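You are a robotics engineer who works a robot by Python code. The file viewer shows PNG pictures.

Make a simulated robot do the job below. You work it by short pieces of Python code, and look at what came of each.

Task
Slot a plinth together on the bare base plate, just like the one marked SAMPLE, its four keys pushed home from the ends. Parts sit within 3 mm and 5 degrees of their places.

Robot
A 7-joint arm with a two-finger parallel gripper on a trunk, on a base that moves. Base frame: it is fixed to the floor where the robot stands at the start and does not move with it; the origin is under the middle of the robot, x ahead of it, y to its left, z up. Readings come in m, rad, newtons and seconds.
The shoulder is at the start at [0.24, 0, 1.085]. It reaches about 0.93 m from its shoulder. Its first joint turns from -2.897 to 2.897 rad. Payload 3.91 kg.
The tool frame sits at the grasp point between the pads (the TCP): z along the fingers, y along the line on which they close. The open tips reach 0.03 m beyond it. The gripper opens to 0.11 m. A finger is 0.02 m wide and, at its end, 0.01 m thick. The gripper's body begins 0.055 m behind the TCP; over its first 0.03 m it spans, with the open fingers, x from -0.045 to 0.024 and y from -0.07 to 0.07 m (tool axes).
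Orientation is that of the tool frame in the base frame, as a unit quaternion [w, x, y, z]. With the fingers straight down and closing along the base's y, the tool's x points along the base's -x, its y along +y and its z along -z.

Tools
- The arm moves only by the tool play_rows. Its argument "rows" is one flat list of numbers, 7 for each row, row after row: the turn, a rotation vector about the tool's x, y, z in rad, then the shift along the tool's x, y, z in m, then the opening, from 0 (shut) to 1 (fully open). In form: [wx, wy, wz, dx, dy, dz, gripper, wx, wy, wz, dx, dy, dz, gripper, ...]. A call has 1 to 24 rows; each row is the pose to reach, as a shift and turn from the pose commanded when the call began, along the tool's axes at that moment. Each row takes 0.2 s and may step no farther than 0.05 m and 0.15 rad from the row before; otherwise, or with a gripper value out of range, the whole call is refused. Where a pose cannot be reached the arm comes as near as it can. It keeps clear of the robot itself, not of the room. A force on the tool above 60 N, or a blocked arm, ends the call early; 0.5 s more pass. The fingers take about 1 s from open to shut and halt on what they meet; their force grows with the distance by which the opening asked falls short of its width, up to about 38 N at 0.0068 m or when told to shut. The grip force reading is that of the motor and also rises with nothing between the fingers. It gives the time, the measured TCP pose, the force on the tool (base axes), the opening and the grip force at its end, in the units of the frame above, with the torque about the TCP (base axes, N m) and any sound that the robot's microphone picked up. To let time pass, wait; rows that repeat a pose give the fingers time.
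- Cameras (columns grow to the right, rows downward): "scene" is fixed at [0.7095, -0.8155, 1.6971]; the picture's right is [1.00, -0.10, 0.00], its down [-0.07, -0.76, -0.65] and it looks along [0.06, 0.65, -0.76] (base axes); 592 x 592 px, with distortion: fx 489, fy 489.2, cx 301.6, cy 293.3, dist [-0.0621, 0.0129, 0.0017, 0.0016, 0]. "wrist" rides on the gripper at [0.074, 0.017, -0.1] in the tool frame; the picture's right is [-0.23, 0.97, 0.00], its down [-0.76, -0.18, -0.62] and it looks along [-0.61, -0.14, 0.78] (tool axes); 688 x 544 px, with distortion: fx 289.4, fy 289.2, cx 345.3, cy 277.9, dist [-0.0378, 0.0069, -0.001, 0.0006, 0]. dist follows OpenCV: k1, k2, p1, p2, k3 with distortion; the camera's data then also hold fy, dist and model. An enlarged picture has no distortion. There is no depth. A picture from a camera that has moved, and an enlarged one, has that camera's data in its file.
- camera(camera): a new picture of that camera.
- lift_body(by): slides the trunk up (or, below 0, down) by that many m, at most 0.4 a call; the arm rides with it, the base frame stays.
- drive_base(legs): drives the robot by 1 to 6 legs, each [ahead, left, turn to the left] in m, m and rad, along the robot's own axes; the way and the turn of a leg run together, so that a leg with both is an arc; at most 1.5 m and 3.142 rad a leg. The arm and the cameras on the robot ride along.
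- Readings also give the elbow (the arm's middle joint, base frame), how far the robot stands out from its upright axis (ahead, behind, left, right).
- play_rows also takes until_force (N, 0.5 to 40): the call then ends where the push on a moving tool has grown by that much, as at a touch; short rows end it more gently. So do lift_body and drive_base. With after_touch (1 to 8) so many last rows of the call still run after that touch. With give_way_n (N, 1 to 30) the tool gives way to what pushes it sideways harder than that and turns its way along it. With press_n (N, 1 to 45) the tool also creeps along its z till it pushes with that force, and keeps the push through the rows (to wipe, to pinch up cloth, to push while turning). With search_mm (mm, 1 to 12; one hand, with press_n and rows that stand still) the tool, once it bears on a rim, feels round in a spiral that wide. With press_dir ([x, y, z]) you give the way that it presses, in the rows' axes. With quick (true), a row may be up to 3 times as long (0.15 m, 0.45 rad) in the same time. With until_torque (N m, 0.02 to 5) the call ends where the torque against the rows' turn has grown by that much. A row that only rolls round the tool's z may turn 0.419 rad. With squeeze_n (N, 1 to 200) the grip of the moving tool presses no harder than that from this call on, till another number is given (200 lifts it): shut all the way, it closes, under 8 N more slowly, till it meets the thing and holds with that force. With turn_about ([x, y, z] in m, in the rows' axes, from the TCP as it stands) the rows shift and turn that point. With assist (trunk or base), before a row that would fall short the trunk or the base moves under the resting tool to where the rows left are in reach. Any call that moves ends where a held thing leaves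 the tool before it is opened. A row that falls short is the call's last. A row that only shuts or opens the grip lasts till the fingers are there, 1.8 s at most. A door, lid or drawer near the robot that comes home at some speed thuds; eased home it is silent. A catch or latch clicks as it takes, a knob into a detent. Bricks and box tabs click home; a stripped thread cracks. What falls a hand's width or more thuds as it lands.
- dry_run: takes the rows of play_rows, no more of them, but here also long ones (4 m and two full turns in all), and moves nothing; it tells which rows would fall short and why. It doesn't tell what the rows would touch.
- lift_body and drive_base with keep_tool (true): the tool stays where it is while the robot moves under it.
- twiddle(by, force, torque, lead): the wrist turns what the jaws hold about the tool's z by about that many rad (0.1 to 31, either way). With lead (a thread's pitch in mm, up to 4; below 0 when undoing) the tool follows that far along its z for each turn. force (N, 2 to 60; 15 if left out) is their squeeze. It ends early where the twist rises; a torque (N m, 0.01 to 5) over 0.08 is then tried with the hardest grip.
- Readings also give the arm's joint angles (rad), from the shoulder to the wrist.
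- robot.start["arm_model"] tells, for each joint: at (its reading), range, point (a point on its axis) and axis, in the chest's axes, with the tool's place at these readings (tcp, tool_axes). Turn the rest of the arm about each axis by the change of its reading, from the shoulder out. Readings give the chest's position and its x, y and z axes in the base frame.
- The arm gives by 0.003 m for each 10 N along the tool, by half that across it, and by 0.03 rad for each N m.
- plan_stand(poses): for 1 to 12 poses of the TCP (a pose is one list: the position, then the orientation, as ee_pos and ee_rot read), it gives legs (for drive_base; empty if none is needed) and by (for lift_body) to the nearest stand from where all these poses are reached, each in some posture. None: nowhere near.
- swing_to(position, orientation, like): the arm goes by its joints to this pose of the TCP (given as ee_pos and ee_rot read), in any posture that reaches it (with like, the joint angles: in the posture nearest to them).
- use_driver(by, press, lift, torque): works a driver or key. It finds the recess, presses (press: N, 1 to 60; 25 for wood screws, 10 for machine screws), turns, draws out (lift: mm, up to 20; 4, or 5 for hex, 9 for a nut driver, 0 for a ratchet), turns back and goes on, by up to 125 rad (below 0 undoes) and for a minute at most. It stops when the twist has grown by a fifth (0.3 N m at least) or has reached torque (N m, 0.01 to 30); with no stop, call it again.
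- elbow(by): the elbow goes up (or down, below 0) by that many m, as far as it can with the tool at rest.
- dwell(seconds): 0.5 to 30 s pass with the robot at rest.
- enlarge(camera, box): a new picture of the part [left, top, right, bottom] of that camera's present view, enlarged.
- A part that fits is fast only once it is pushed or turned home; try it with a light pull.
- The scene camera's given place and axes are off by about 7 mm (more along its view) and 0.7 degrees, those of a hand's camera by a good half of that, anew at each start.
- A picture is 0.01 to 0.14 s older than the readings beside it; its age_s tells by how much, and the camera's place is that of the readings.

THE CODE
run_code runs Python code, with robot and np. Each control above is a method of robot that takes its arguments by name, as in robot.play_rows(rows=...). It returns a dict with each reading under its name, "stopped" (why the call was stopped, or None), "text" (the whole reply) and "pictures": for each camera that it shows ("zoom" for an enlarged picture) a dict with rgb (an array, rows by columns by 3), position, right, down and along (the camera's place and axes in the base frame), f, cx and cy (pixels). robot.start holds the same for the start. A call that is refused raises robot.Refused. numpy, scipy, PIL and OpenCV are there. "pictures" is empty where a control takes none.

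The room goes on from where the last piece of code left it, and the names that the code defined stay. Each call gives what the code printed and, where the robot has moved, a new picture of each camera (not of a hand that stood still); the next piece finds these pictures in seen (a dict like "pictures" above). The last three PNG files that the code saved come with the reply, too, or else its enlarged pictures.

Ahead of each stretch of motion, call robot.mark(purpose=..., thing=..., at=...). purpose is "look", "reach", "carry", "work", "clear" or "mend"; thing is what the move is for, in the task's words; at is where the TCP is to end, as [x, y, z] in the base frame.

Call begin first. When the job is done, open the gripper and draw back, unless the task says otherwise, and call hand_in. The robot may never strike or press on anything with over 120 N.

Request:
begin()

```text
The code runs in /workdir/runs/start0.
time_s: 0.0
ee_pos: [0.4883, 0.264, 1.1424]
ee_rot: [0.0, 0.0, 1.0, 0.0]
contact_force: [0.1, -0.4, 0.1]
torque: [0.03, 0.02, 0.03]
finger_gap: 0.1098
finger_force: 0.0
joint angles: [0.321, 1.965, -1.059, 2.0, -0.983, 1.824, -1.281]
elbow: [0.56, -0.0723, 1.2406]
trunk travel left (down, up): [-0.6, 0.082]
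robot x, y, heading: [-0.0, -0.0013, -0.0]
stands out: [0.632, 0.34, 0.34, 0.34]
chest position: [0.1402, -0.0014, 1.0847]
chest axes: [[1.0, 0.0, 0.0], [0.0, 1.0, 0.0], [0.0, 0.0, 1.0]]
at 0 s; pictures: scene, wrist
```

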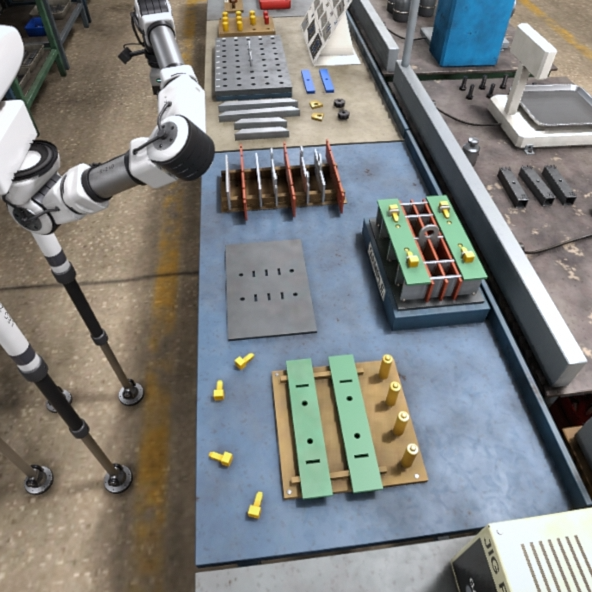

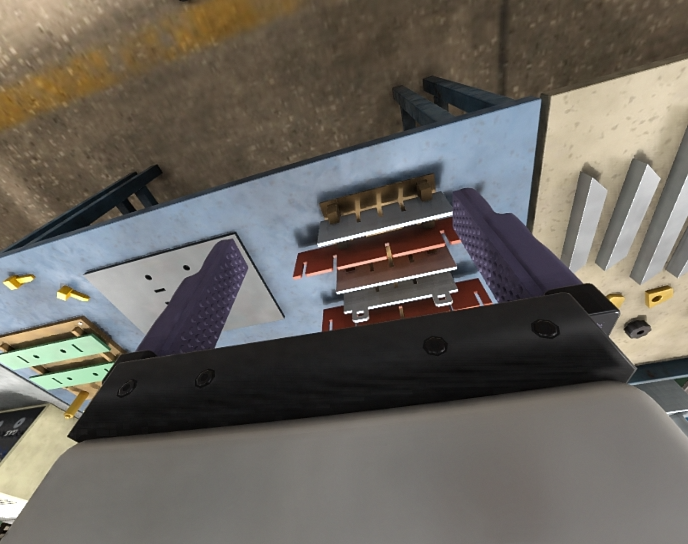

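```python
from PIL import Image
import cv2, json
print(robot.start.keys())
print(robot.start['arm_model'])
for k,v in robot.start['pictures'].items():
    print(k,{a:(b if a!='rgb' else b.shape) for a,b in v.items()})
Z={}
def zoom(name,box,cam='scene',save=True):
    r=robot.enlarge(camera=cam,box=box)
    p=r['pictures']['zoom']; Z[name]=p
    if save: Image.fromarray(p['rgb']).save(name+'.png')
    return p
p=zoom('sample',[355,185,505,335])
print({a:(b if a!='rgb' else b.shape) for a,b in p.items()})
p=zoom('rack',[210,110,360,260])
p=zoom('base',[205,220,335,350])
```

```text
dict_keys(['stopped', 'text', 'time_s', 'ee_pos', 'ee_rot', 'contact_force', 'torque', 'finger_gap', 'finger_force', 'joint angles', 'elbow', 'trunk travel left (down, up)', 'robot x, y, heading', 'stands out', 'chest position', 'chest axes', 'pictures', 'arm_model'])
{'at': [0.32079, 1.96507, -1.06011, 2.00067, -0.98279, 1.82352, -1.28055], 'range': [[-2.86234, 2.86234], [-1.15192, 2.16421], [-2.56563, 2.56563], [0.03491, 2.56563], [-2.86234, 2.86234], [-2.00713, 2.00713], [-3.00197, 3.00197]], 'point': [[0.1, 0.0, 0.1], [0.1, 0.0, 0.0], [0.1946, -0.0314, 0.0415], [0.4189, -0.0735, 0.1542], [0.4165, 0.0371, 0.202], [0.3486, 0.2642, 0.2632], [0.3486, 0.2642, 0.1932]], 'axis': [[0.0, 0.0, -1.0], [-0.3153, -0.949, 0.0], [0.8762, -0.2911, 0.3841], [-0.4721, -0.3582, 0.8055], [-0.2772, 0.9277, 0.2501], [-0.9582, -0.2862, -0.0002], [0.0001, 0.0002, -1.0]], 'slides': [False, False, False, False, False, False, False], 'tcp': [0.3486, 0.2642, 0.0582], 'tool_axes': [[-1.0, 0.0001, -0.0001], [0.0001, 1.0, 0.0002], [0.0001, 0.0002, -1.0]]}
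scene {'position': array([ 0.7095, -0.8155,  1.6971]), 'right': array([ 0.9953, -0.0969,  0.    ]), 'down': array([-0.0736, -0.7564, -0.65  ]), 'along': array([ 0.063 ,  0.6469, -0.76  ]), 'f': 489.0, 'cx': 301.6, 'cy': 293.3, 'fy': 489.2, 'dist': array([-0.0621,  0.0129,  0.0017,  0.0016,  0.    ]), 'model': 'radial', 'age_s': 0.058, 'rgb': (592, 592, 3)}
wrist {'position': array([0.4162, 0.2815, 1.2416]), 'right': array([0.2268, 0.9739, 0.0023]), 'down': array([ 0.761 , -0.1786,  0.6237]), 'along': array([ 0.6079, -0.1397, -0.7817]), 'f': 289.4, 'cx': 345.3, 'cy': 277.9, 'fy': 289.2, 'dist': array([-0.0378,  0.0069, -0.001 ,  0.0006,  0.    ]), 'model': 'radial', 'age_s': 0.032, 'rgb': (544, 688, 3)}
{'position': array([ 0.7095, -0.8155,  1.6971]), 'right': array([ 0.9953, -0.0969,  0.    ]), 'down': array([-0.0736, -0.7564, -0.65  ]), 'along': array([ 0.063 ,  0.6469, -0.76  ]), 'f': 1898.0, 'cx': -207.3, 'cy': 427.8, 'age_s': 0.058, 'rgb': (592, 592, 3)}
at 0 s; pictures: sample.png, rack.png, base.png
```

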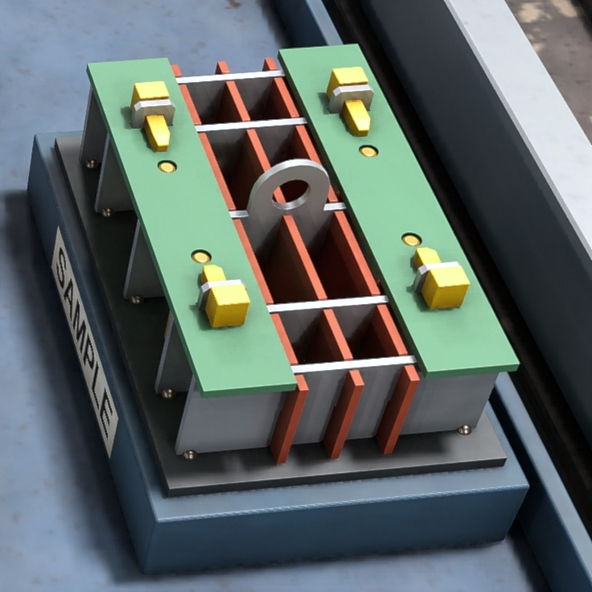

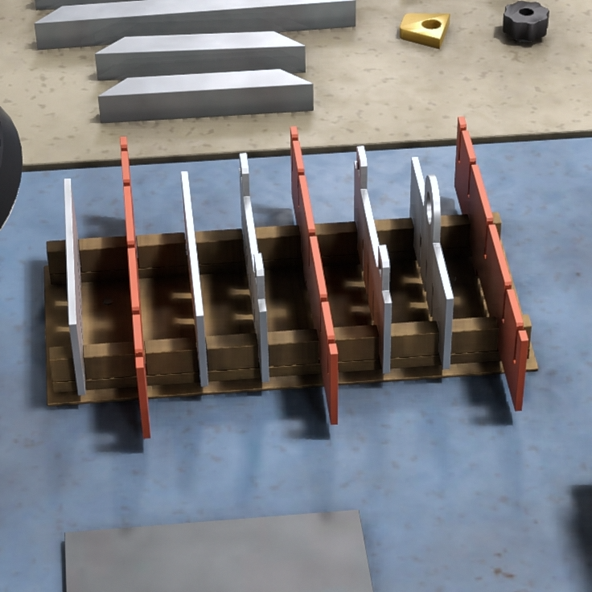

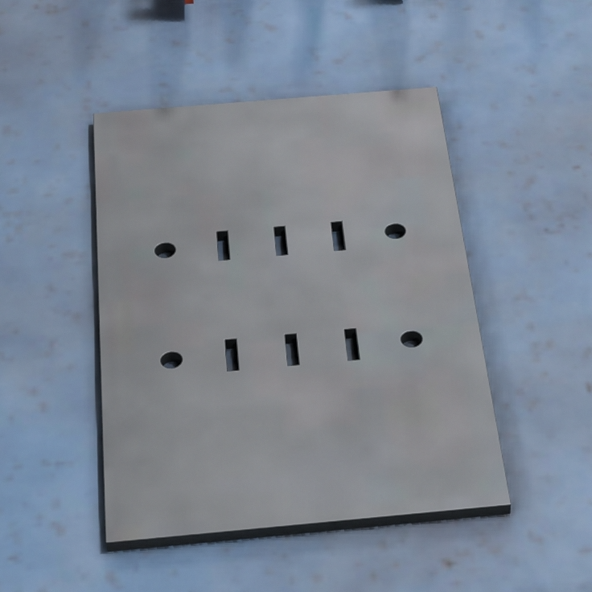

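```python
p=zoom('tray',[265,340,435,510])
p=zoom('keys',[160,345,340,525])
p=zoom('wr',[280,160,500,340],cam='wrist')
```

```text
at 0 s; pictures: tray.png, keys.png, wr.png
```

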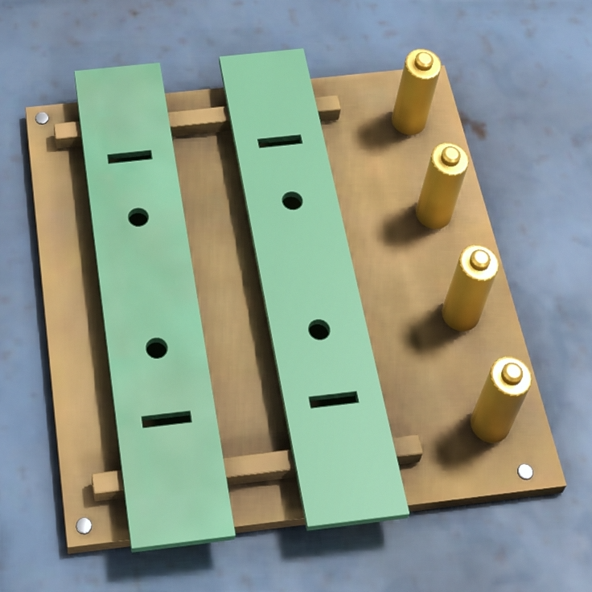

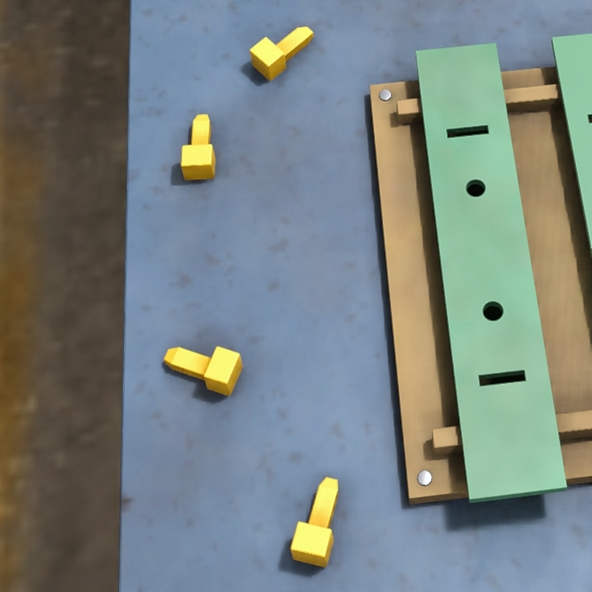

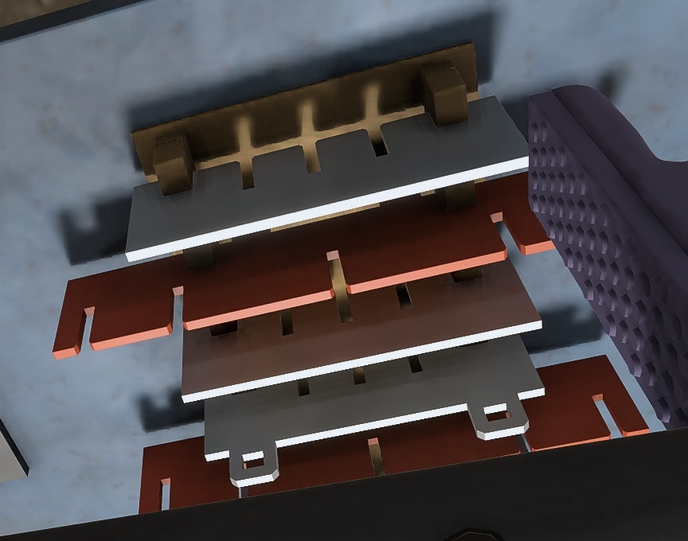

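```python
p=zoom('s1',[365,190,465,290])
p=zoom('s2',[392,232,492,332])
p=zoom('r1',[255,130,355,230])
```

```text
at 0 s; pictures: s1.png, s2.png, r1.png
```

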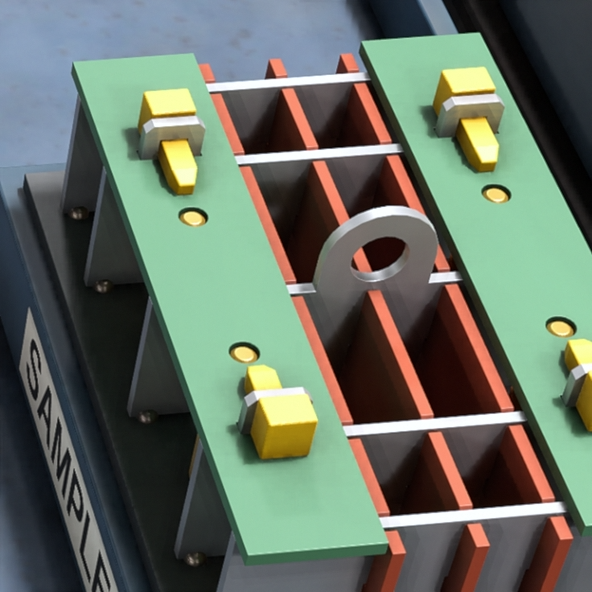

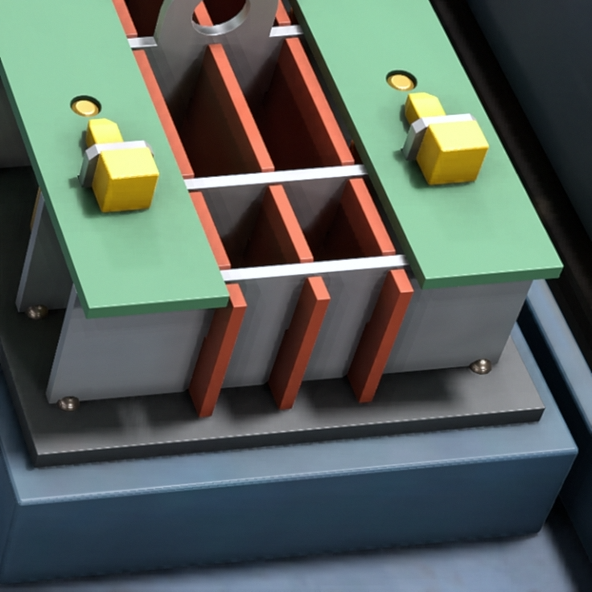

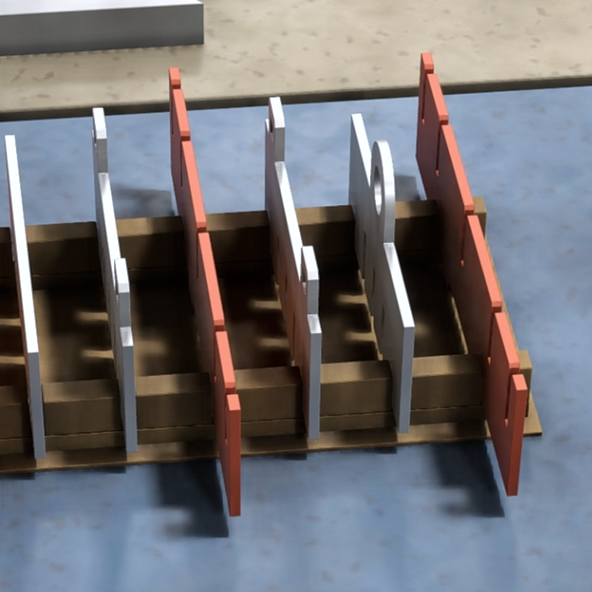

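```python
from scipy.spatial.transform import Rotation as Rot
from scipy.optimize import least_squares
np.set_printoptions(precision=4,suppress=True,linewidth=160)
def Kof(p):
    return np.array([[p['f'],0,p['cx']],[0,p.get('fy',p['f']),p['cy']],[0,0,1.]])
def Rcam(p):
    M=np.array([p['right'],p['down'],p['along']],float).T
    U,_,Vt=np.linalg.svd(M); return U@Vt
def norm_uv(p,uv):
    uv=np.array(uv,float).reshape(-1,1,2)
    d=np.array(p.get('dist',np.zeros(5)),float)
    return cv2.undistortPointsIter(uv,Kof(p),d,None,None,(cv2.TERM_CRITERIA_COUNT|cv2.TERM_CRITERIA_EPS,50,1e-10)).reshape(-1,2)
def ray(p,u,v):
    n=norm_uv(p,[u,v])[0]
    d=Rcam(p)@np.array([n[0],n[1],1.]); return np.array(p['position'],float),d/np.linalg.norm(d)
def onz(p,u,v,z):
    o,d=ray(p,u,v); return o+d*(z-o[2])/d[2]
def proj(p,X):
    X=np.array(X,float).reshape(-1,3)
    Xc=(X-p['position'])@Rcam(p)
    d=np.array(p.get('dist',np.zeros(5)),float)
    uv,_=cv2.projectPoints(Xc,np.zeros(3),np.zeros(3),Kof(p),d)
    return uv.reshape(-1,2)
def tri(obs):
    A=np.zeros((3,3));b=np.zeros(3);rs=[]
    for p,u,v in obs:
        o,d=ray(p,u,v);P=np.eye(3)-np.outer(d,d);A+=P;b+=P@o;rs.append((o,P))
    X=np.linalg.solve(A,b)
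    return X,[np.linalg.norm(P@(X-o)) for o,P in rs]
p=zoom('wbase',[70,190,300,370],cam='wrist')
p=zoom('wtray',[0,260,170,430],cam='wrist')
p=zoom('wrack2',[285,215,405,335],cam='wrist')
```

```text
at 0 s; pictures: wbase.png, wtray.png, wrack2.png
```

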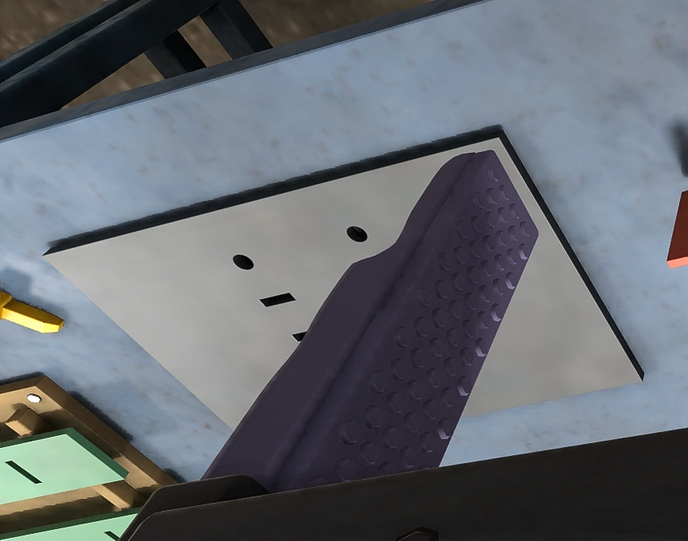

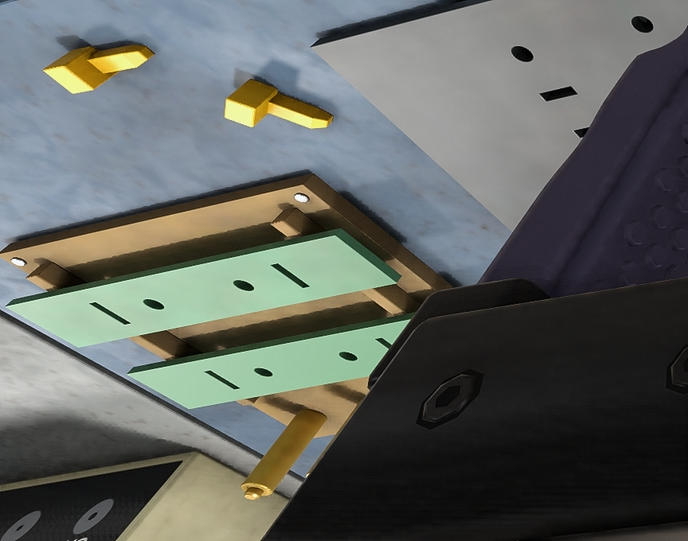

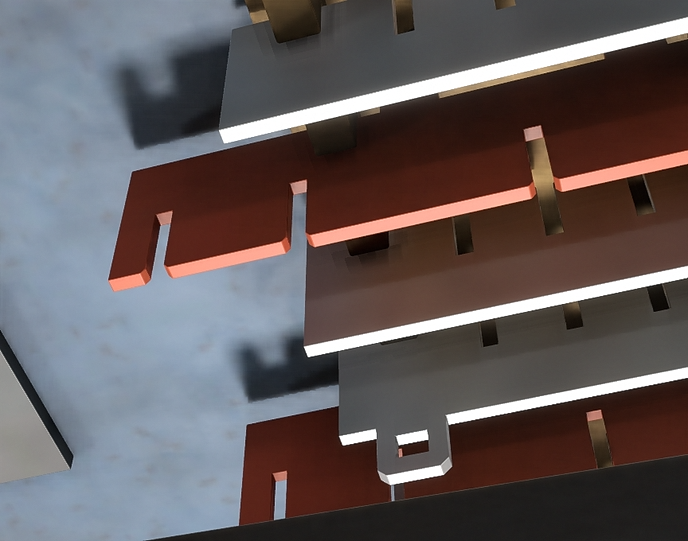

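```python
B=Z['base'];WB=Z['wbase'];T=Z['tray'];WT=Z['wtray'];RK=Z['rack'];WR=Z['wr'];K=Z['keys']
def show(n,obs):
    X,e=tri(obs);print(n,X,np.array(e)*1000);return X
show('c near-left(-y,-x)',[(B,106,542),(WB,43,255)])
show('c far-left(+y,-x)',[(B,94,113),(WB,499,137)])
show('c far-right(+y,+x)',[(B,436,87),(WB,643,380)])
show('hole -y',[(B,171,360),(WB,243,262)])
show('hole +y',[(B,165,250),(WB,356,234)])
show('slot -y',[(B,232,355),(WB,277,300)])
show('strap hole+',[(T,138,217),(WT,243,286)])
show('strap hole-',[(T,156,348),(WT,153,304)])
show('strap2 hole+',[(T,292,200),(WT,347,356)])
show('strap2 hole-',[(T,319,329),(WT,263,372)])
show('rivet',[(T,41,118),(WT,301,197)])
show('rivet',[(T,84,525),(WT,19,262)])
show('pillar',[(T,512,372),(WT,253,494)])
show('plain1 top -y',[(RK,73,324),(WR,127,257)])
show('red1 top -y',[(RK,142,360),(WR,54,355)])
show('plain2 top -y',[(RK,200,318),(WR,183,399)])
show('plain2 top +y',[(RK,185,173),(WR,542,325)])
```

```text
c near-left(-y,-x) [ 0.6081 -0.2183  0.8639] [6.2572 6.2572]
c far-left(+y,-x) [0.6004 0.0702 0.8583] [7.1601 7.1601]
c far-right(+y,+x) [0.7914 0.0763 0.8557] [3.5408 3.5408]
hole -y [ 0.64   -0.1117  0.8623] [6.0962 6.0962]
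hole +y [ 0.638  -0.0371  0.861 ] [6.4289 6.4289]
slot -y [ 0.6703 -0.1113  0.862 ] [5.6767 5.6767]
strap hole+ [ 0.7528 -0.3912  0.8862] [3.8268 3.8268]
strap hole- [ 0.7545 -0.4648  0.8867] [3.7142 3.7142]
strap2 hole+ [ 0.8371 -0.3888  0.8856] [3.0399 3.0399]
strap2 hole- [ 0.8392 -0.4624  0.8862] [2.7405 2.7405]
rivet [ 0.7042 -0.3147  0.8679] [4.7656 4.7656]
rivet [ 0.7113 -0.5426  0.8707] [3.7793 3.7793]
pillar [ 0.9203 -0.5116  0.9313] [1.4122 1.4122]
plain1 top -y [0.6131 0.2027 0.9177] [6.6145 6.6145]
red1 top -y [0.6568 0.1542 0.9221] [7.7492 7.7492]
plain2 top -y [0.6989 0.2051 0.9159] [3.7341 3.7341]
plain2 top +y [0.6963 0.3843 0.9095] [2.491 2.491]
at 0 s; pictures: none, as the robot has not moved
```

```python
import time
def q2R(q): return Rot.from_quat([q[1],q[2],q[3],q[0]]).as_matrix()
def R2q(R):
    q=Rot.from_matrix(R).as_quat(); return [float(q[3]),float(q[0]),float(q[1]),float(q[2])]
def mosaic(cam,boxes,F):
    tiles=[robot.enlarge(camera=cam,box=[int(b) for b in bx]) for bx in boxes]
    ps=[t['pictures']['zoom'] for t in tiles]
    x0=min((-.5-p['cx'])/p['f'] for p in ps);x1=max((p['rgb'].shape[1]-.5-p['cx'])/p['f'] for p in ps)
    y0=min((-.5-p['cy'])/p['f'] for p in ps);y1=max((p['rgb'].shape[0]-.5-p['cy'])/p['f'] for p in ps)
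    W=int((x1-x0)*F);H=int((y1-y0)*F);cx=-x0*F;cy=-y0*F
    acc=np.zeros((H,W,3),np.float32);ws=np.zeros((H,W),np.float32)
    for p in ps:
        s=F/p['f'];M=np.array([[s,0,cx-s*p['cx']],[0,s,cy-s*p['cy']]])
        h,w=p['rgb'].shape[:2]
        wt=np.minimum.outer(np.minimum(np.arange(h),np.arange(h)[::-1]),np.minimum(np.arange(w),np.arange(w)[::-1])).astype(np.float32)
        wt=np.clip(wt-1,0,12)**2
        a=cv2.warpAffine(p['rgb'].astype(np.float32),M,(W,H),flags=cv2.INTER_CUBIC,borderMode=cv2.BORDER_REPLICATE)
        b=cv2.warpAffine(wt,M,(W,H),flags=cv2.INTER_LINEAR)
        acc+=a*b[...,None];ws+=b
    img=np.clip(acc/np.maximum(ws,1e-6)[...,None],0,255).astype(np.uint8)
    o={k:ps[0][k] for k in ('position','right','down','along')}
    o.update(f=F,cx=cx,cy=cy,rgb=img,reply=tiles[0])
    return o
t=time.time()
r=robot.enlarge(camera='wrist',box=[0,0,172,136]);print(time.time()-t,r.keys(),r['text'])
print({a:(b if a!='rgb' else b.shape) for a,b in r['pictures']['zoom'].items()})
def Ry(yaw): # fingers down, yaw about base z from the start orientation
    return Rot.from_euler('z',yaw).as_matrix()@np.diag([-1.,1,-1])
Q=R2q(Ry(-np.pi/2));Q0=R2q(Ry(0))
print(robot.plan_stand(poses=[[0.915,0.29,1.03]+Q,[0.915,0.29,0.93]+Q,[0.61,0.29,0.93]+Q,[0.67,-0.07,0.93]+Q,[0.7,-0.2,0.93]+Q0,[0.7,0.05,0.93]+Q0])['text'])
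```

```text
1.4072041511535645 dict_keys(['stopped', 'text', '3.67 times; it has an f, cx and cy of its own', 'pictures']) 3.67 times; it has an f, cx and cy of its own
{'position': array([0.4162, 0.2815, 1.2416]), 'right': array([0.2268, 0.9739, 0.0023]), 'down': array([ 0.761 , -0.1786,  0.6237]), 'along': array([ 0.6079, -0.1397, -0.7817]), 'f': 1062.9, 'cx': 1338.2, 'cy': 1073.3, 'age_s': 0.032, 'rgb': (541, 688, 3)}
legs: [[0.15, 0.075, 0.0]]
by: 0.0
at 0 s; pictures: scene, wrist, 014_zoom.png
```

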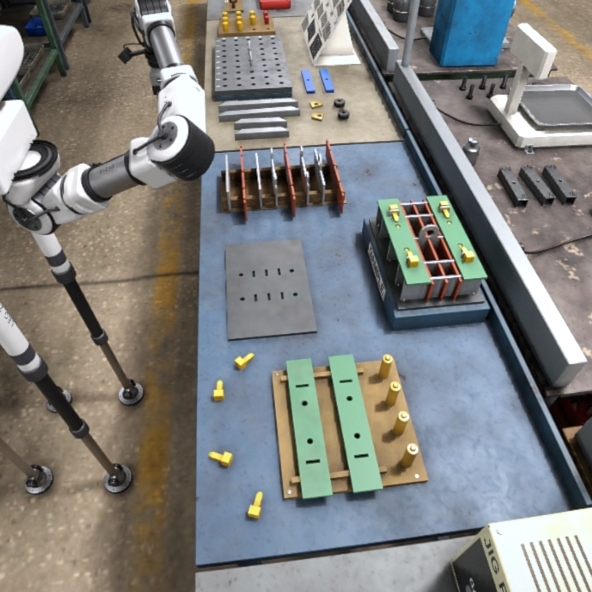

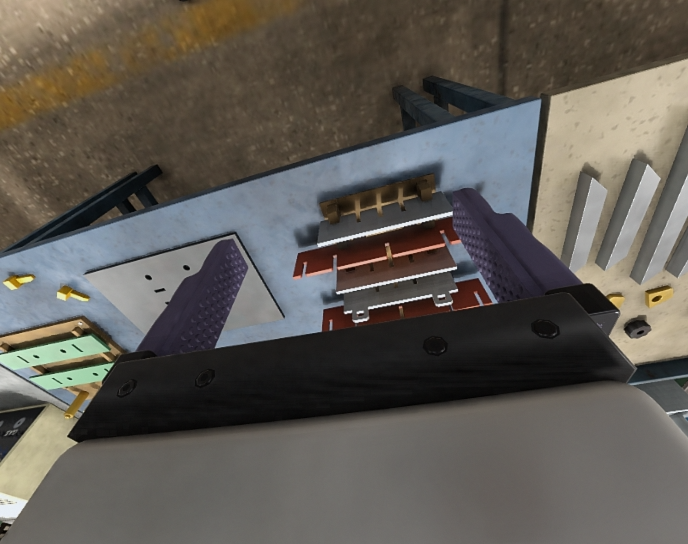

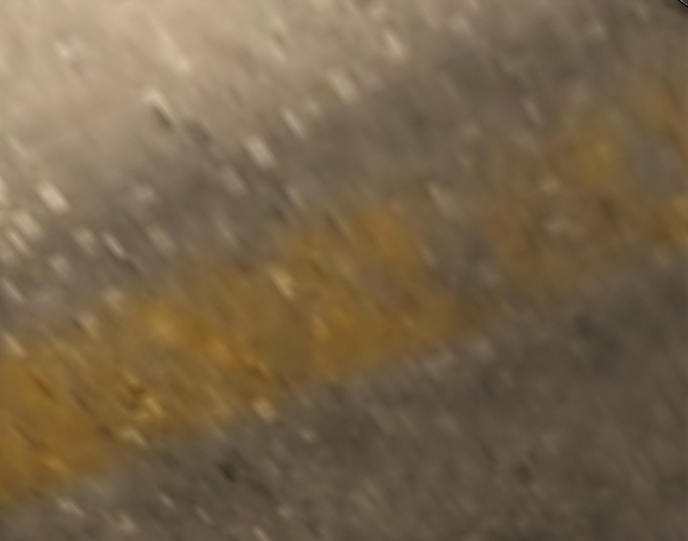

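```python
import pickle
def grid(x0,y0,x1,y1,w,h,ov=10):
    nx=max(1,int(np.ceil((x1-x0-ov)/(w-ov))));ny=max(1,int(np.ceil((y1-y0-ov)/(h-ov))))
    return [[x,y,x+w,y+h] for y in (np.linspace(y0,y1-h,ny) if ny>1 else [y0]) for x in (np.linspace(x0,x1-w,nx) if nx>1 else [x0])]
SC=mosaic('scene',grid(195,130,500,530,102,102),2900.)
print(SC['rgb'].shape)
V={}
def snap(name,r,box=(0,0,688,400),w=190,h=150,F=1100.):
    m=mosaic('wrist',grid(*box,w,h,14),F)
    m['ee']=np.array(r['ee_pos'],float);m['R']=q2R(r['ee_rot']);m['gap']=r['finger_gap'];m['q']=r['joint angles'];m['r']={k:v for k,v in r.items() if k!='pictures'}
    V[name]=m
    return m
m=snap('v0',robot.start)
print(m['rgb'].shape, robot.start['ee_pos'],robot.start['ee_rot'])
def save(p,name,box=None,scale=1.,pts=None):
    im=p['rgb'] if isinstance(p,dict) else p
    if box is not None:
        x0,y0,x1,y1=[int(b) for b in box]
    else: x0,y0,x1,y1=0,0,im.shape[1],im.shape[0]
    M=np.array([[scale,0,-x0*scale+(scale-1)/2],[0,scale,-y0*scale+(scale-1)/2]])
    src=im if scale>=1 else cv2.GaussianBlur(im,(0,0),0.4/scale)
    o=cv2.warpAffine(src,M,(int((x1-x0)*scale),int((y1-y0)*scale)),flags=cv2.INTER_CUBIC)
    if pts is not None:
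        for u,v in pts:
            c=(M@[u,v,1]*16).astype(int);cv2.circle(o,(int(c[0]),int(c[1])),40,(255,0,255),1,cv2.LINE_AA,4)
    if name: Image.fromarray(o).save(name+'.png')
    return o
save(SC,'SC',scale=0.5)
save(m,'v0',scale=0.45)
```

```text
(2416, 1848, 3)
(1608, 2753, 3) [0.4883, 0.264, 1.1424] [0.0, 0.0, 1.0, 0.0]
at 0 s; pictures: SC.png, v0.png
```

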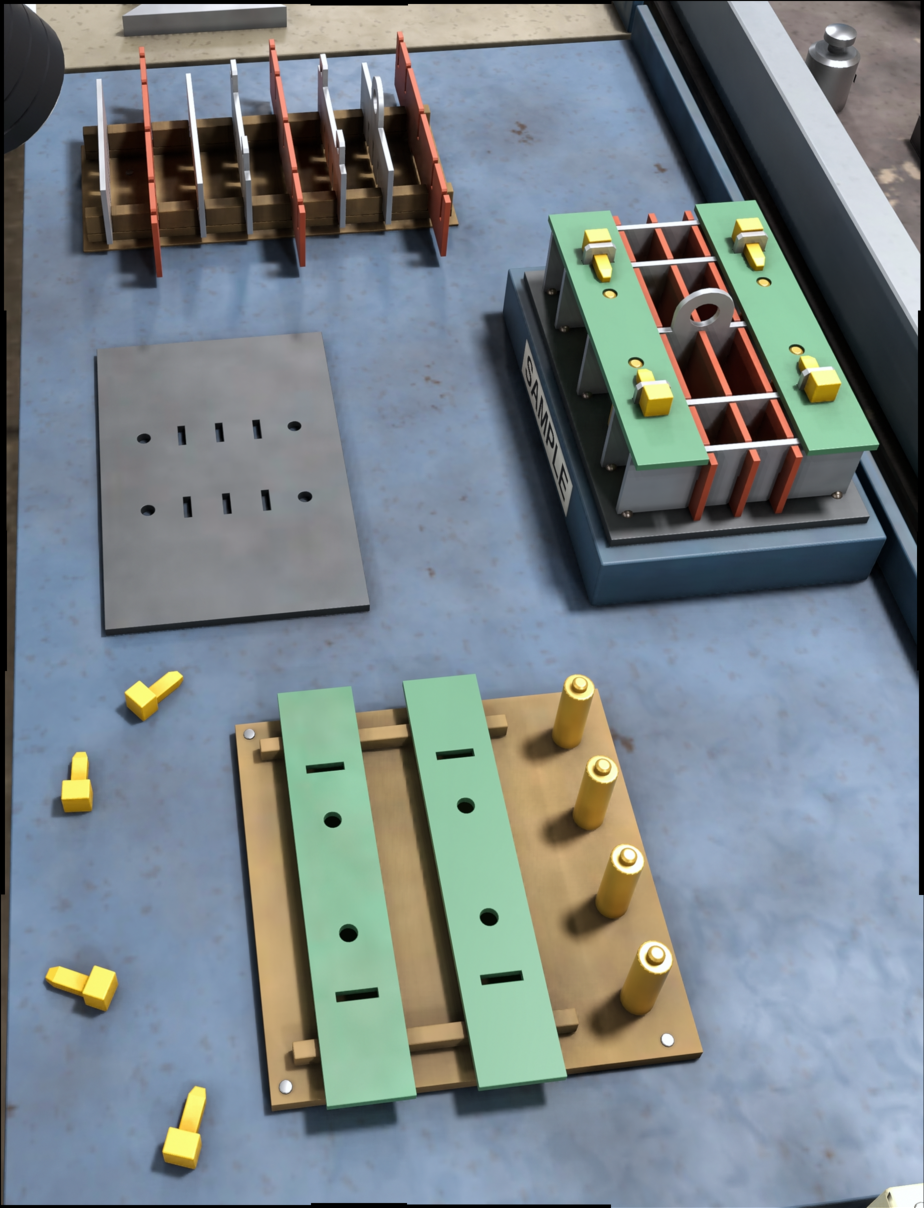

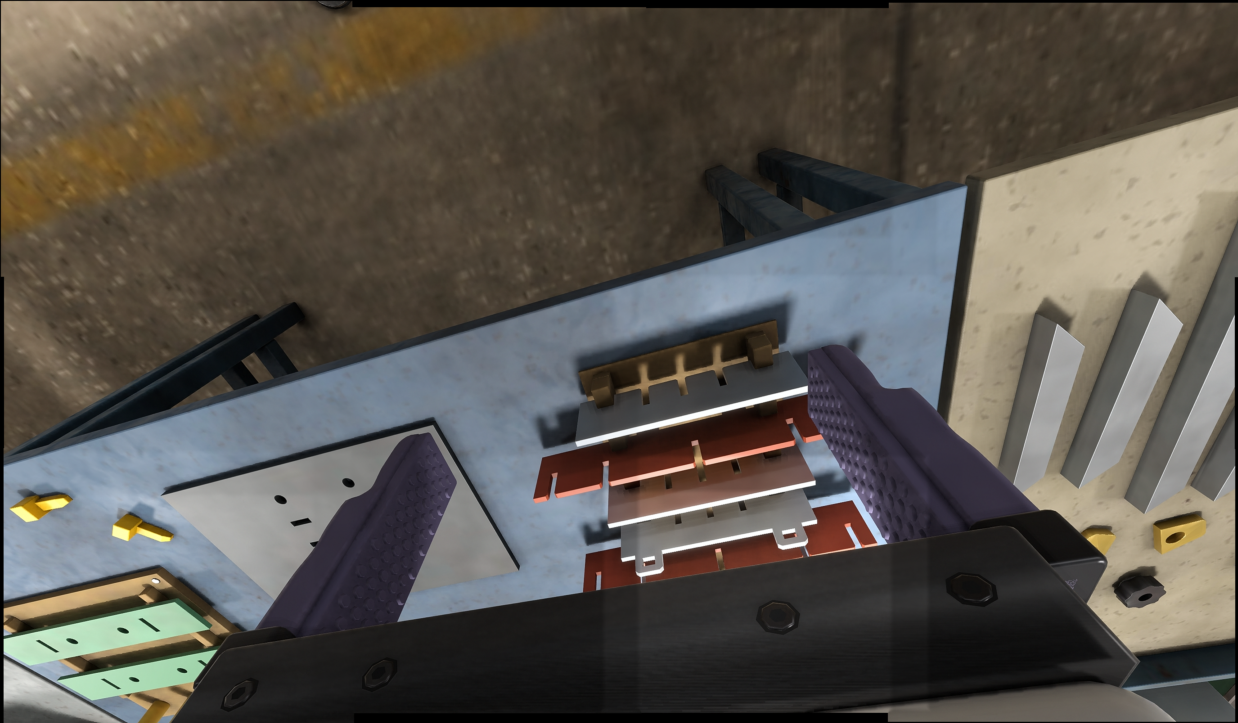

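```python
robot.mark(purpose='reach',thing='long red rib in the rack',at=[0.608,0.334,1.142])
r=robot.drive_base(legs=[[0.12,0.07,0.0]])
print(r['text'])
m=snap('v1',r)
save(m,'v1',scale=0.45)
```

```text
time_s: 1.6
ee_pos: [0.6096, 0.3327, 1.142]
ee_rot: [0.0, 0.0, 1.0, 0.0]
contact_force: [-1.1, 0.5, 0.9]
torque: [0.04, 0.02, 0.02]
finger_gap: 0.1098
finger_force: 0.0
joint angles: [0.321, 1.965, -1.059, 2.0, -0.983, 1.824, -1.281]
elbow: [0.6787, -0.0073, 1.2377]
trunk travel left (down, up): [-0.6, 0.082]
robot x, y, heading: [0.1226, 0.0719, 0.002]
stands out: [0.632, 0.34, 0.34, 0.34]
chest position: [0.2587, 0.0691, 1.084]
chest axes: [[1.0, -0.0021, -0.0003], [0.0021, 1.0, -0.0002], [0.0003, 0.0002, 1.0]]
at 2 s; pictures: scene, wrist, v1.png
```

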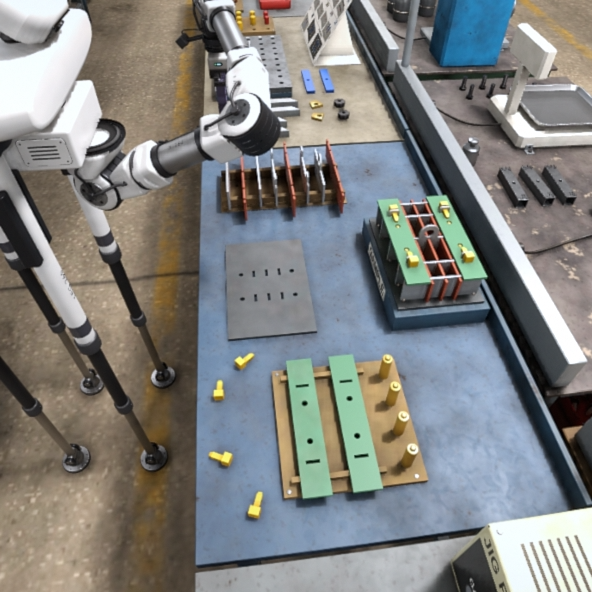

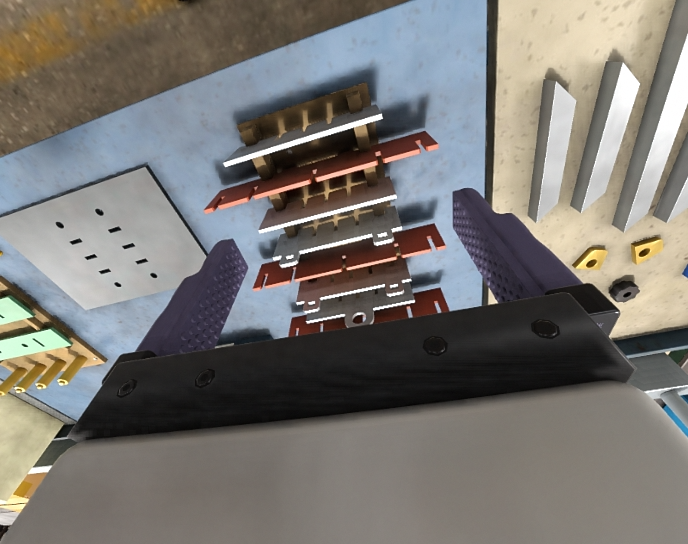

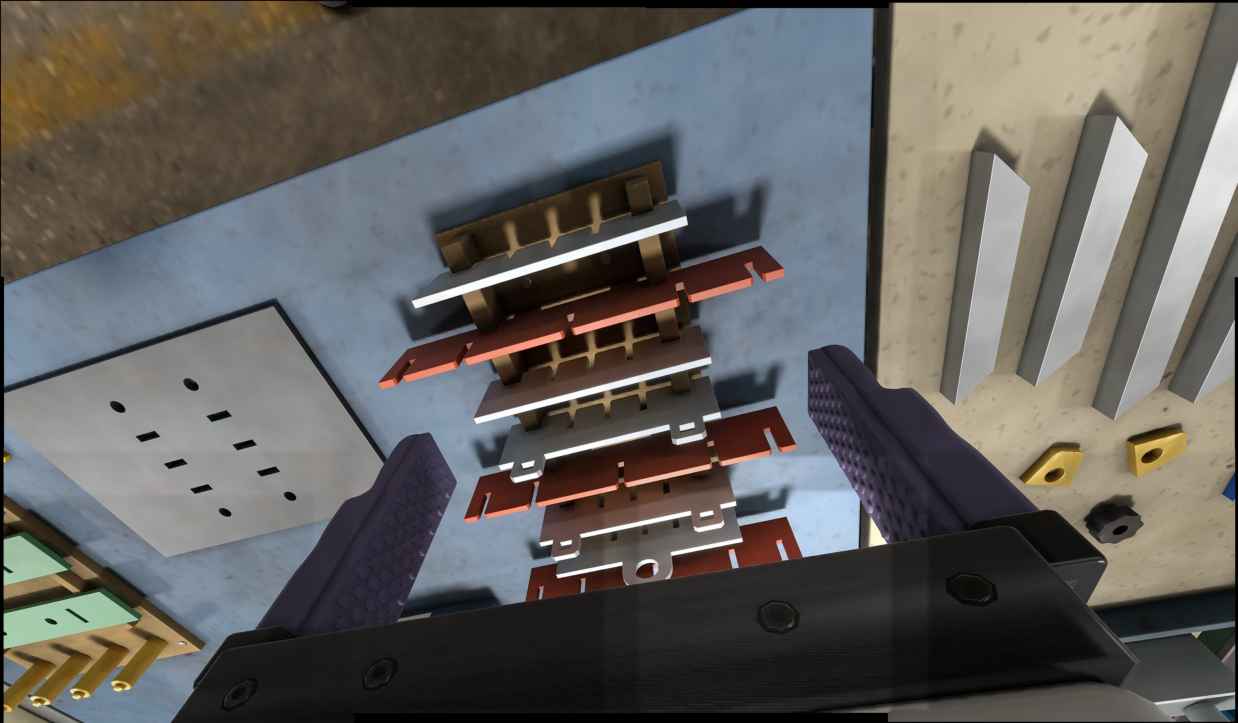

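```python
for n in V:
    m=V[n]
    print(n,m['r']['ee_rot'],m['position'],m['R'].T@(m['position']-m['ee']),'\n',(m['R'].T@Rcam(m)).T)
rr=robot.camera(camera='wrist');print(rr['text'],rr['pictures']['wrist']['position'],seen['wrist']['position'],r['pictures'].keys())
```

```text
v0 [0.0, 0.0, 1.0, 0.0] [0.4162 0.2815 1.2416] [ 0.0721  0.0175 -0.0992] 
 [[-0.2268  0.9739 -0.0023]
 [-0.761  -0.1786 -0.6237]
 [-0.6079 -0.1397  0.7817]]
v1 [0.0, 0.0, 1.0, 0.0] [0.5352 0.3505 1.2427] [ 0.0744  0.0178 -0.1007] 
 [[-0.2288  0.9735  0.0011]
 [-0.7612 -0.1783 -0.6235]
 [-0.6068 -0.1435  0.7818]]
taken [0.5352 0.3505 1.2427] [0.5352 0.3505 1.2427] dict_keys([])
at 2 s; pictures: none, as the robot has not moved
```

```python
from scipy.spatial.transform import Slerp
class St: pass
S=St();S.p=np.array([0.6098,0.333,1.142]);S.R=Ry(0.002);S.g=1.0;S.log=[]
def plan(wps,v=0.045,w=0.14,blend=0.03,ease=(0.35,0.75),ease_out=None):
    P=[S.p.copy()];Rs=[S.R.copy()];G=[S.g];VV=[]
    for wp in wps:
        P.append(np.array(wp[0],float));Rs.append(Rs[-1] if len(wp)<2 or wp[1] is None else wp[1])
        G.append(G[-1] if len(wp)<3 or wp[2] is None else wp[2]/0.11)
        VV.append(v if len(wp)<4 or wp[3] is None else wp[3])
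    n=len(P)-1;P=np.array(P)
    L=np.linalg.norm(np.diff(P,axis=0),axis=1)
    ts=np.linspace(0,n,400*n+1)
    pos=np.array([np.interp(ts,np.arange(n+1),P[:,k]) for k in range(3)]).T
    bl=blend if hasattr(blend,'__len__') else [blend]*(n-1)
    for i in range(1,n):
        if bl[i-1]<=0 or L[i-1]<1e-6 or L[i]<1e-6: continue
        a=min(bl[i-1]/L[i-1],0.5);b=min(bl[i-1]/L[i],0.5)
        A=P[i]+(P[i-1]-P[i])*a;Bq=P[i]+(P[i+1]-P[i])*b
        mk=(ts>=i-a)&(ts<=i+b);tt=ts[mk];u=np.where(tt<i,0.5*(tt-(i-a))/a,0.5+0.5*(tt-i)/b)[:,None]
        pos[mk]=(1-u)**2*A+2*u*(1-u)*P[i]+u**2*Bq
    sl=Slerp(np.arange(n+1),Rot.from_matrix(np.array(Rs)));rots=sl(ts)
    seg=np.minimum(ts[:-1].astype(int),n-1)
    dp=np.linalg.norm(np.diff(pos,axis=0),axis=1)/np.array(VV)[seg];dr=(rots[:-1].inv()*rots[1:]).magnitude()/w
    s=np.r_[0,np.cumsum(np.maximum(np.maximum(dp,dr),1e-9))]
    tot=s[-1];N=1
    eo=ease if ease_out is None else ease_out
    while True:
        st=np.ones(N)
        for k,e in enumerate(ease):
            if k<N: st[k]=min(st[k],e)
        for k,e in enumerate(eo):
            if k<N: st[N-1-k]=min(st[N-1-k],e)
        if st.sum()>=tot: break
        N+=1
    ss=np.cumsum(st)/st.sum()*tot
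    tk=np.clip(np.interp(ss,s,ts),0,n)
    return [(np.array([np.interp(t,ts,pos[:,k]) for k in range(3)]),sl([t]).as_matrix()[0],float(np.interp(t,np.arange(n+1),G))) for t in tk]
def rows_of(poses):
    out=[]
    for p,R,g in poses:
        out+=list(Rot.from_matrix(S.R.T@R).as_rotvec())+list(S.R.T@(p-S.p))+[min(max(g,0),1)]
    return [float(x) for x in out]
def brief(r):
    return 't=%.1f ee=%s rot=%s F=%s T=%s gap=%.4f gf=%.1f q=%s elbow=%s stopped=%s'%(r['time_s'],r['ee_pos'],r['ee_rot'],r['contact_force'],r['torque'],r['finger_gap'],r['finger_force'],r['joint angles'],r['elbow'],r['stopped'])
KNOWN={'stopped','text','time_s','ee_pos','ee_rot','contact_force','torque','finger_gap','finger_force','joint angles','elbow','trunk travel left (down, up)','robot x, y, heading','stands out','chest position','chest axes','pictures'}
def play(poses,quiet=False,**kw):
    i=0
    while i<len(poses):
        ch=poses[i:i+24];i+=24
        r=robot.play_rows(rows=rows_of(ch),**kw)
        S.r=r
        S.p,S.R,S.g=ch[-1][0].copy(),ch[-1][1].copy(),ch[-1][2]
        S.log.append((S.p.copy(),S.R.copy(),{k:v for k,v in r.items() if k!='pictures'},kw))
        if not quiet:
            print(brief(r),'| cmd',S.p,'d(mm)',np.round((np.array(r['ee_pos'])-S.p)*1000,1),{k:v for k,v in r.items() if k not in KNOWN})
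        if r['stopped']:
            print('STOPPED:',r['text']);S.p=np.array(r['ee_pos'],float);break
    return r
def dry(poses):
    print(robot.dry_run(rows=rows_of(poses[:24]))['text'])
ps=plan([([0.657,0.293,1.02],Ry(-np.pi/2),0.03)])
print(len(ps));dry(ps)
```

```text
14
every row is in reach
at 2 s; pictures: scene, wrist
```

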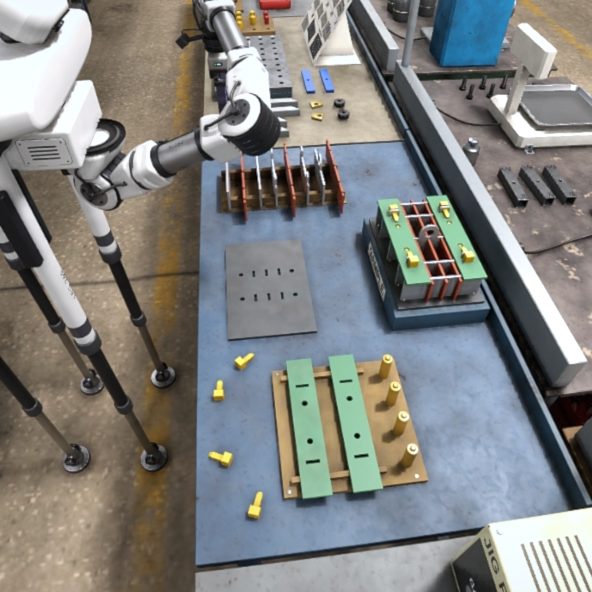

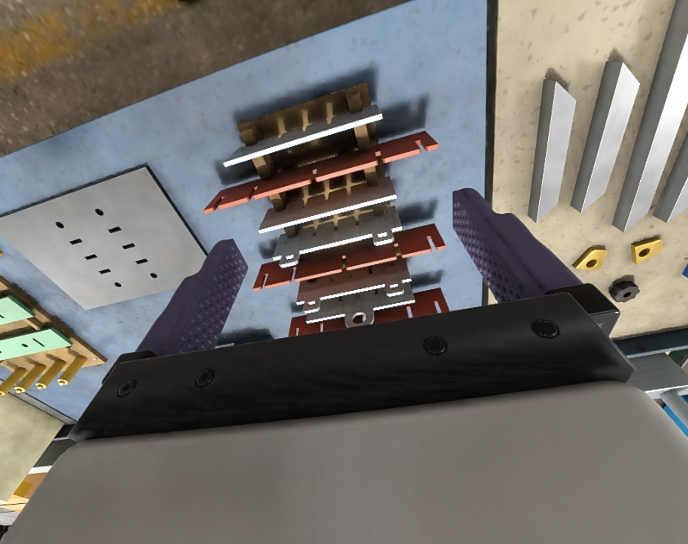

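```python
a=V['v0'];b=V['v1'];s=1/0.45
show('red1 -y end',[(a,535*s,500*s),(b,381*s,386*s)])
show('red1 mid',[(a,699*s,467*s),(b,571*s,331*s)])
show('plain1 -y',[(a,577*s,444*s),(b,414*s,304*s)])
show('hole',[(a,280*s,499*s),(b,118*s,406*s)])
show('hole',[(a,348*s,482*s),(b,191*s,384*s)])
robot.mark(purpose='reach',thing='long red rib in the rack',at=[0.657,0.293,0.92])
r=play(ps)
m=snap('v2',r)
save(m,'v2',scale=0.45)
```

```text
red1 -y end [0.6423 0.156  0.9306] [0.851 0.851]
red1 mid [0.6365 0.291  0.933 ] [1.9367 1.9367]
plain1 -y [0.5977 0.2048 0.9325] [0.4132 0.4132]
hole [ 0.6293 -0.1057  0.8698] [0.8517 0.8517]
hole [ 0.6265 -0.0315  0.8693] [0.9968 0.9968]
t=5.4 ee=[0.6556, 0.2928, 1.021] rot=[0.001, 0.709, 0.705, -0.001] F=[0.0, 0.1, 0.7] T=[0.0, -0.03, 0.01] gap=0.0302 gf=0.0 q=[0.522, 1.923, -1.337, 2.175, -1.15, 1.557, 0.124] elbow=[0.6658, -0.068, 1.2197] stopped=None | cmd [0.657 0.293 1.02 ] d(mm) [-1.4 -0.2  1. ] {"joints allow a turn about the tool's z of": [2.967, -3.142]}
at 5 s; pictures: scene, wrist, v2.png
```

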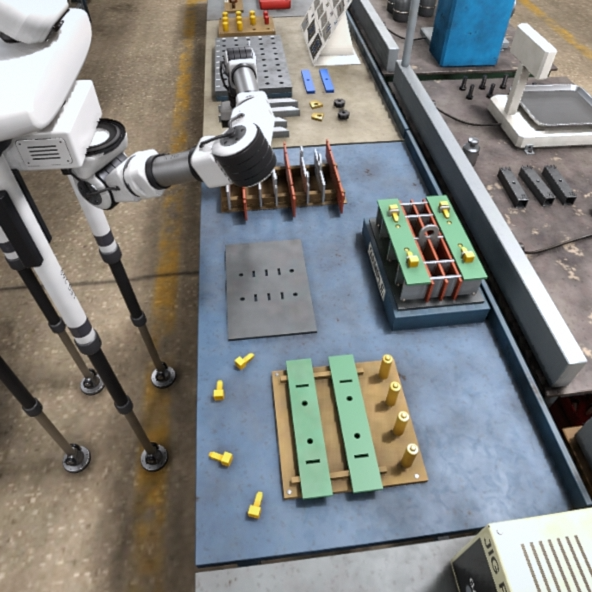

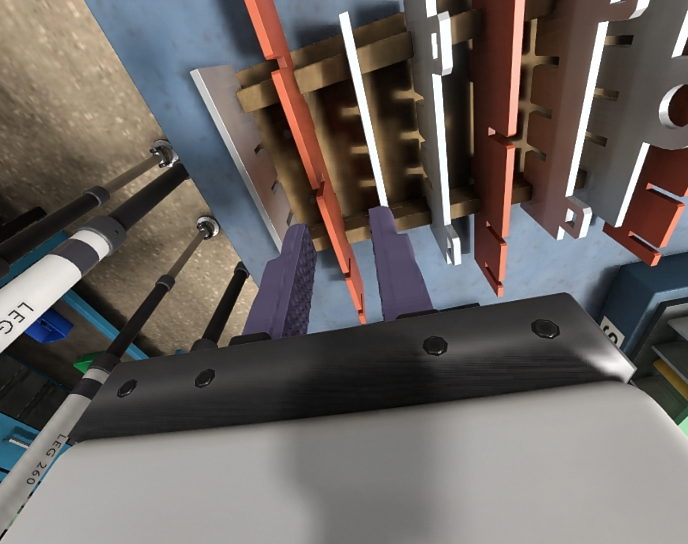

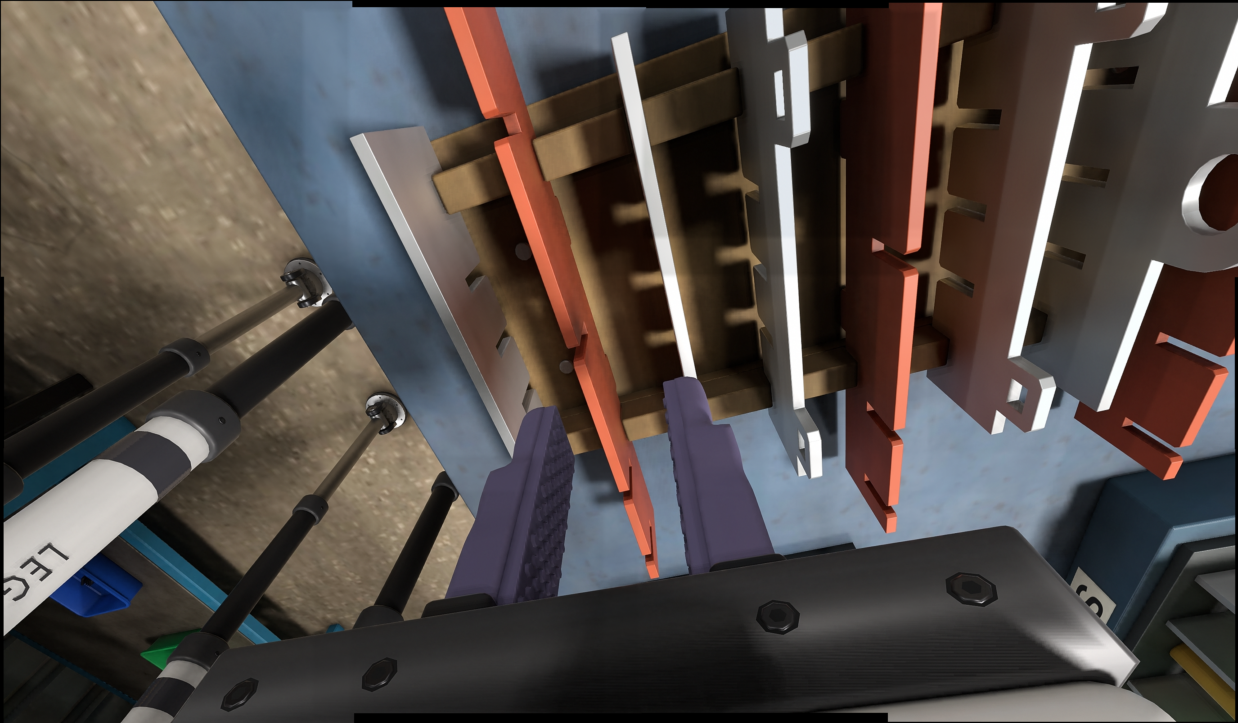

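```python
def crop(p,name,box,scale=1.,step=50,pts=None):
    o=save(p,None,box,scale,pts).copy()
    x0,y0,x1,y1=[int(b) for b in box]
    for x in range((x0//step+1)*step,x1,step):
        X=int((x-x0)*scale+(scale-1)/2);cv2.line(o,(X,0),(X,7),(255,255,0),1);cv2.putText(o,str(x),(X-14,18),0,0.33,(255,255,0),1,cv2.LINE_AA)
    for y in range((y0//step+1)*step,y1,step):
        Y=int((y-y0)*scale+(scale-1)/2);cv2.line(o,(0,Y),(7,Y),(255,255,0),1);cv2.putText(o,str(y),(9,Y+4),0,0.33,(255,255,0),1,cv2.LINE_AA)
    Image.fromarray(o).save(name+'.png')
save(V['v1'],'a',(800,400,1850,1400),1)
save(V['v0'],'b',(1150,680,2000,1380),1.25)
save(SC,'c',(140,40,940,580),1.5)
```

```text
at 5 s; pictures: a.png, b.png, c.png
```

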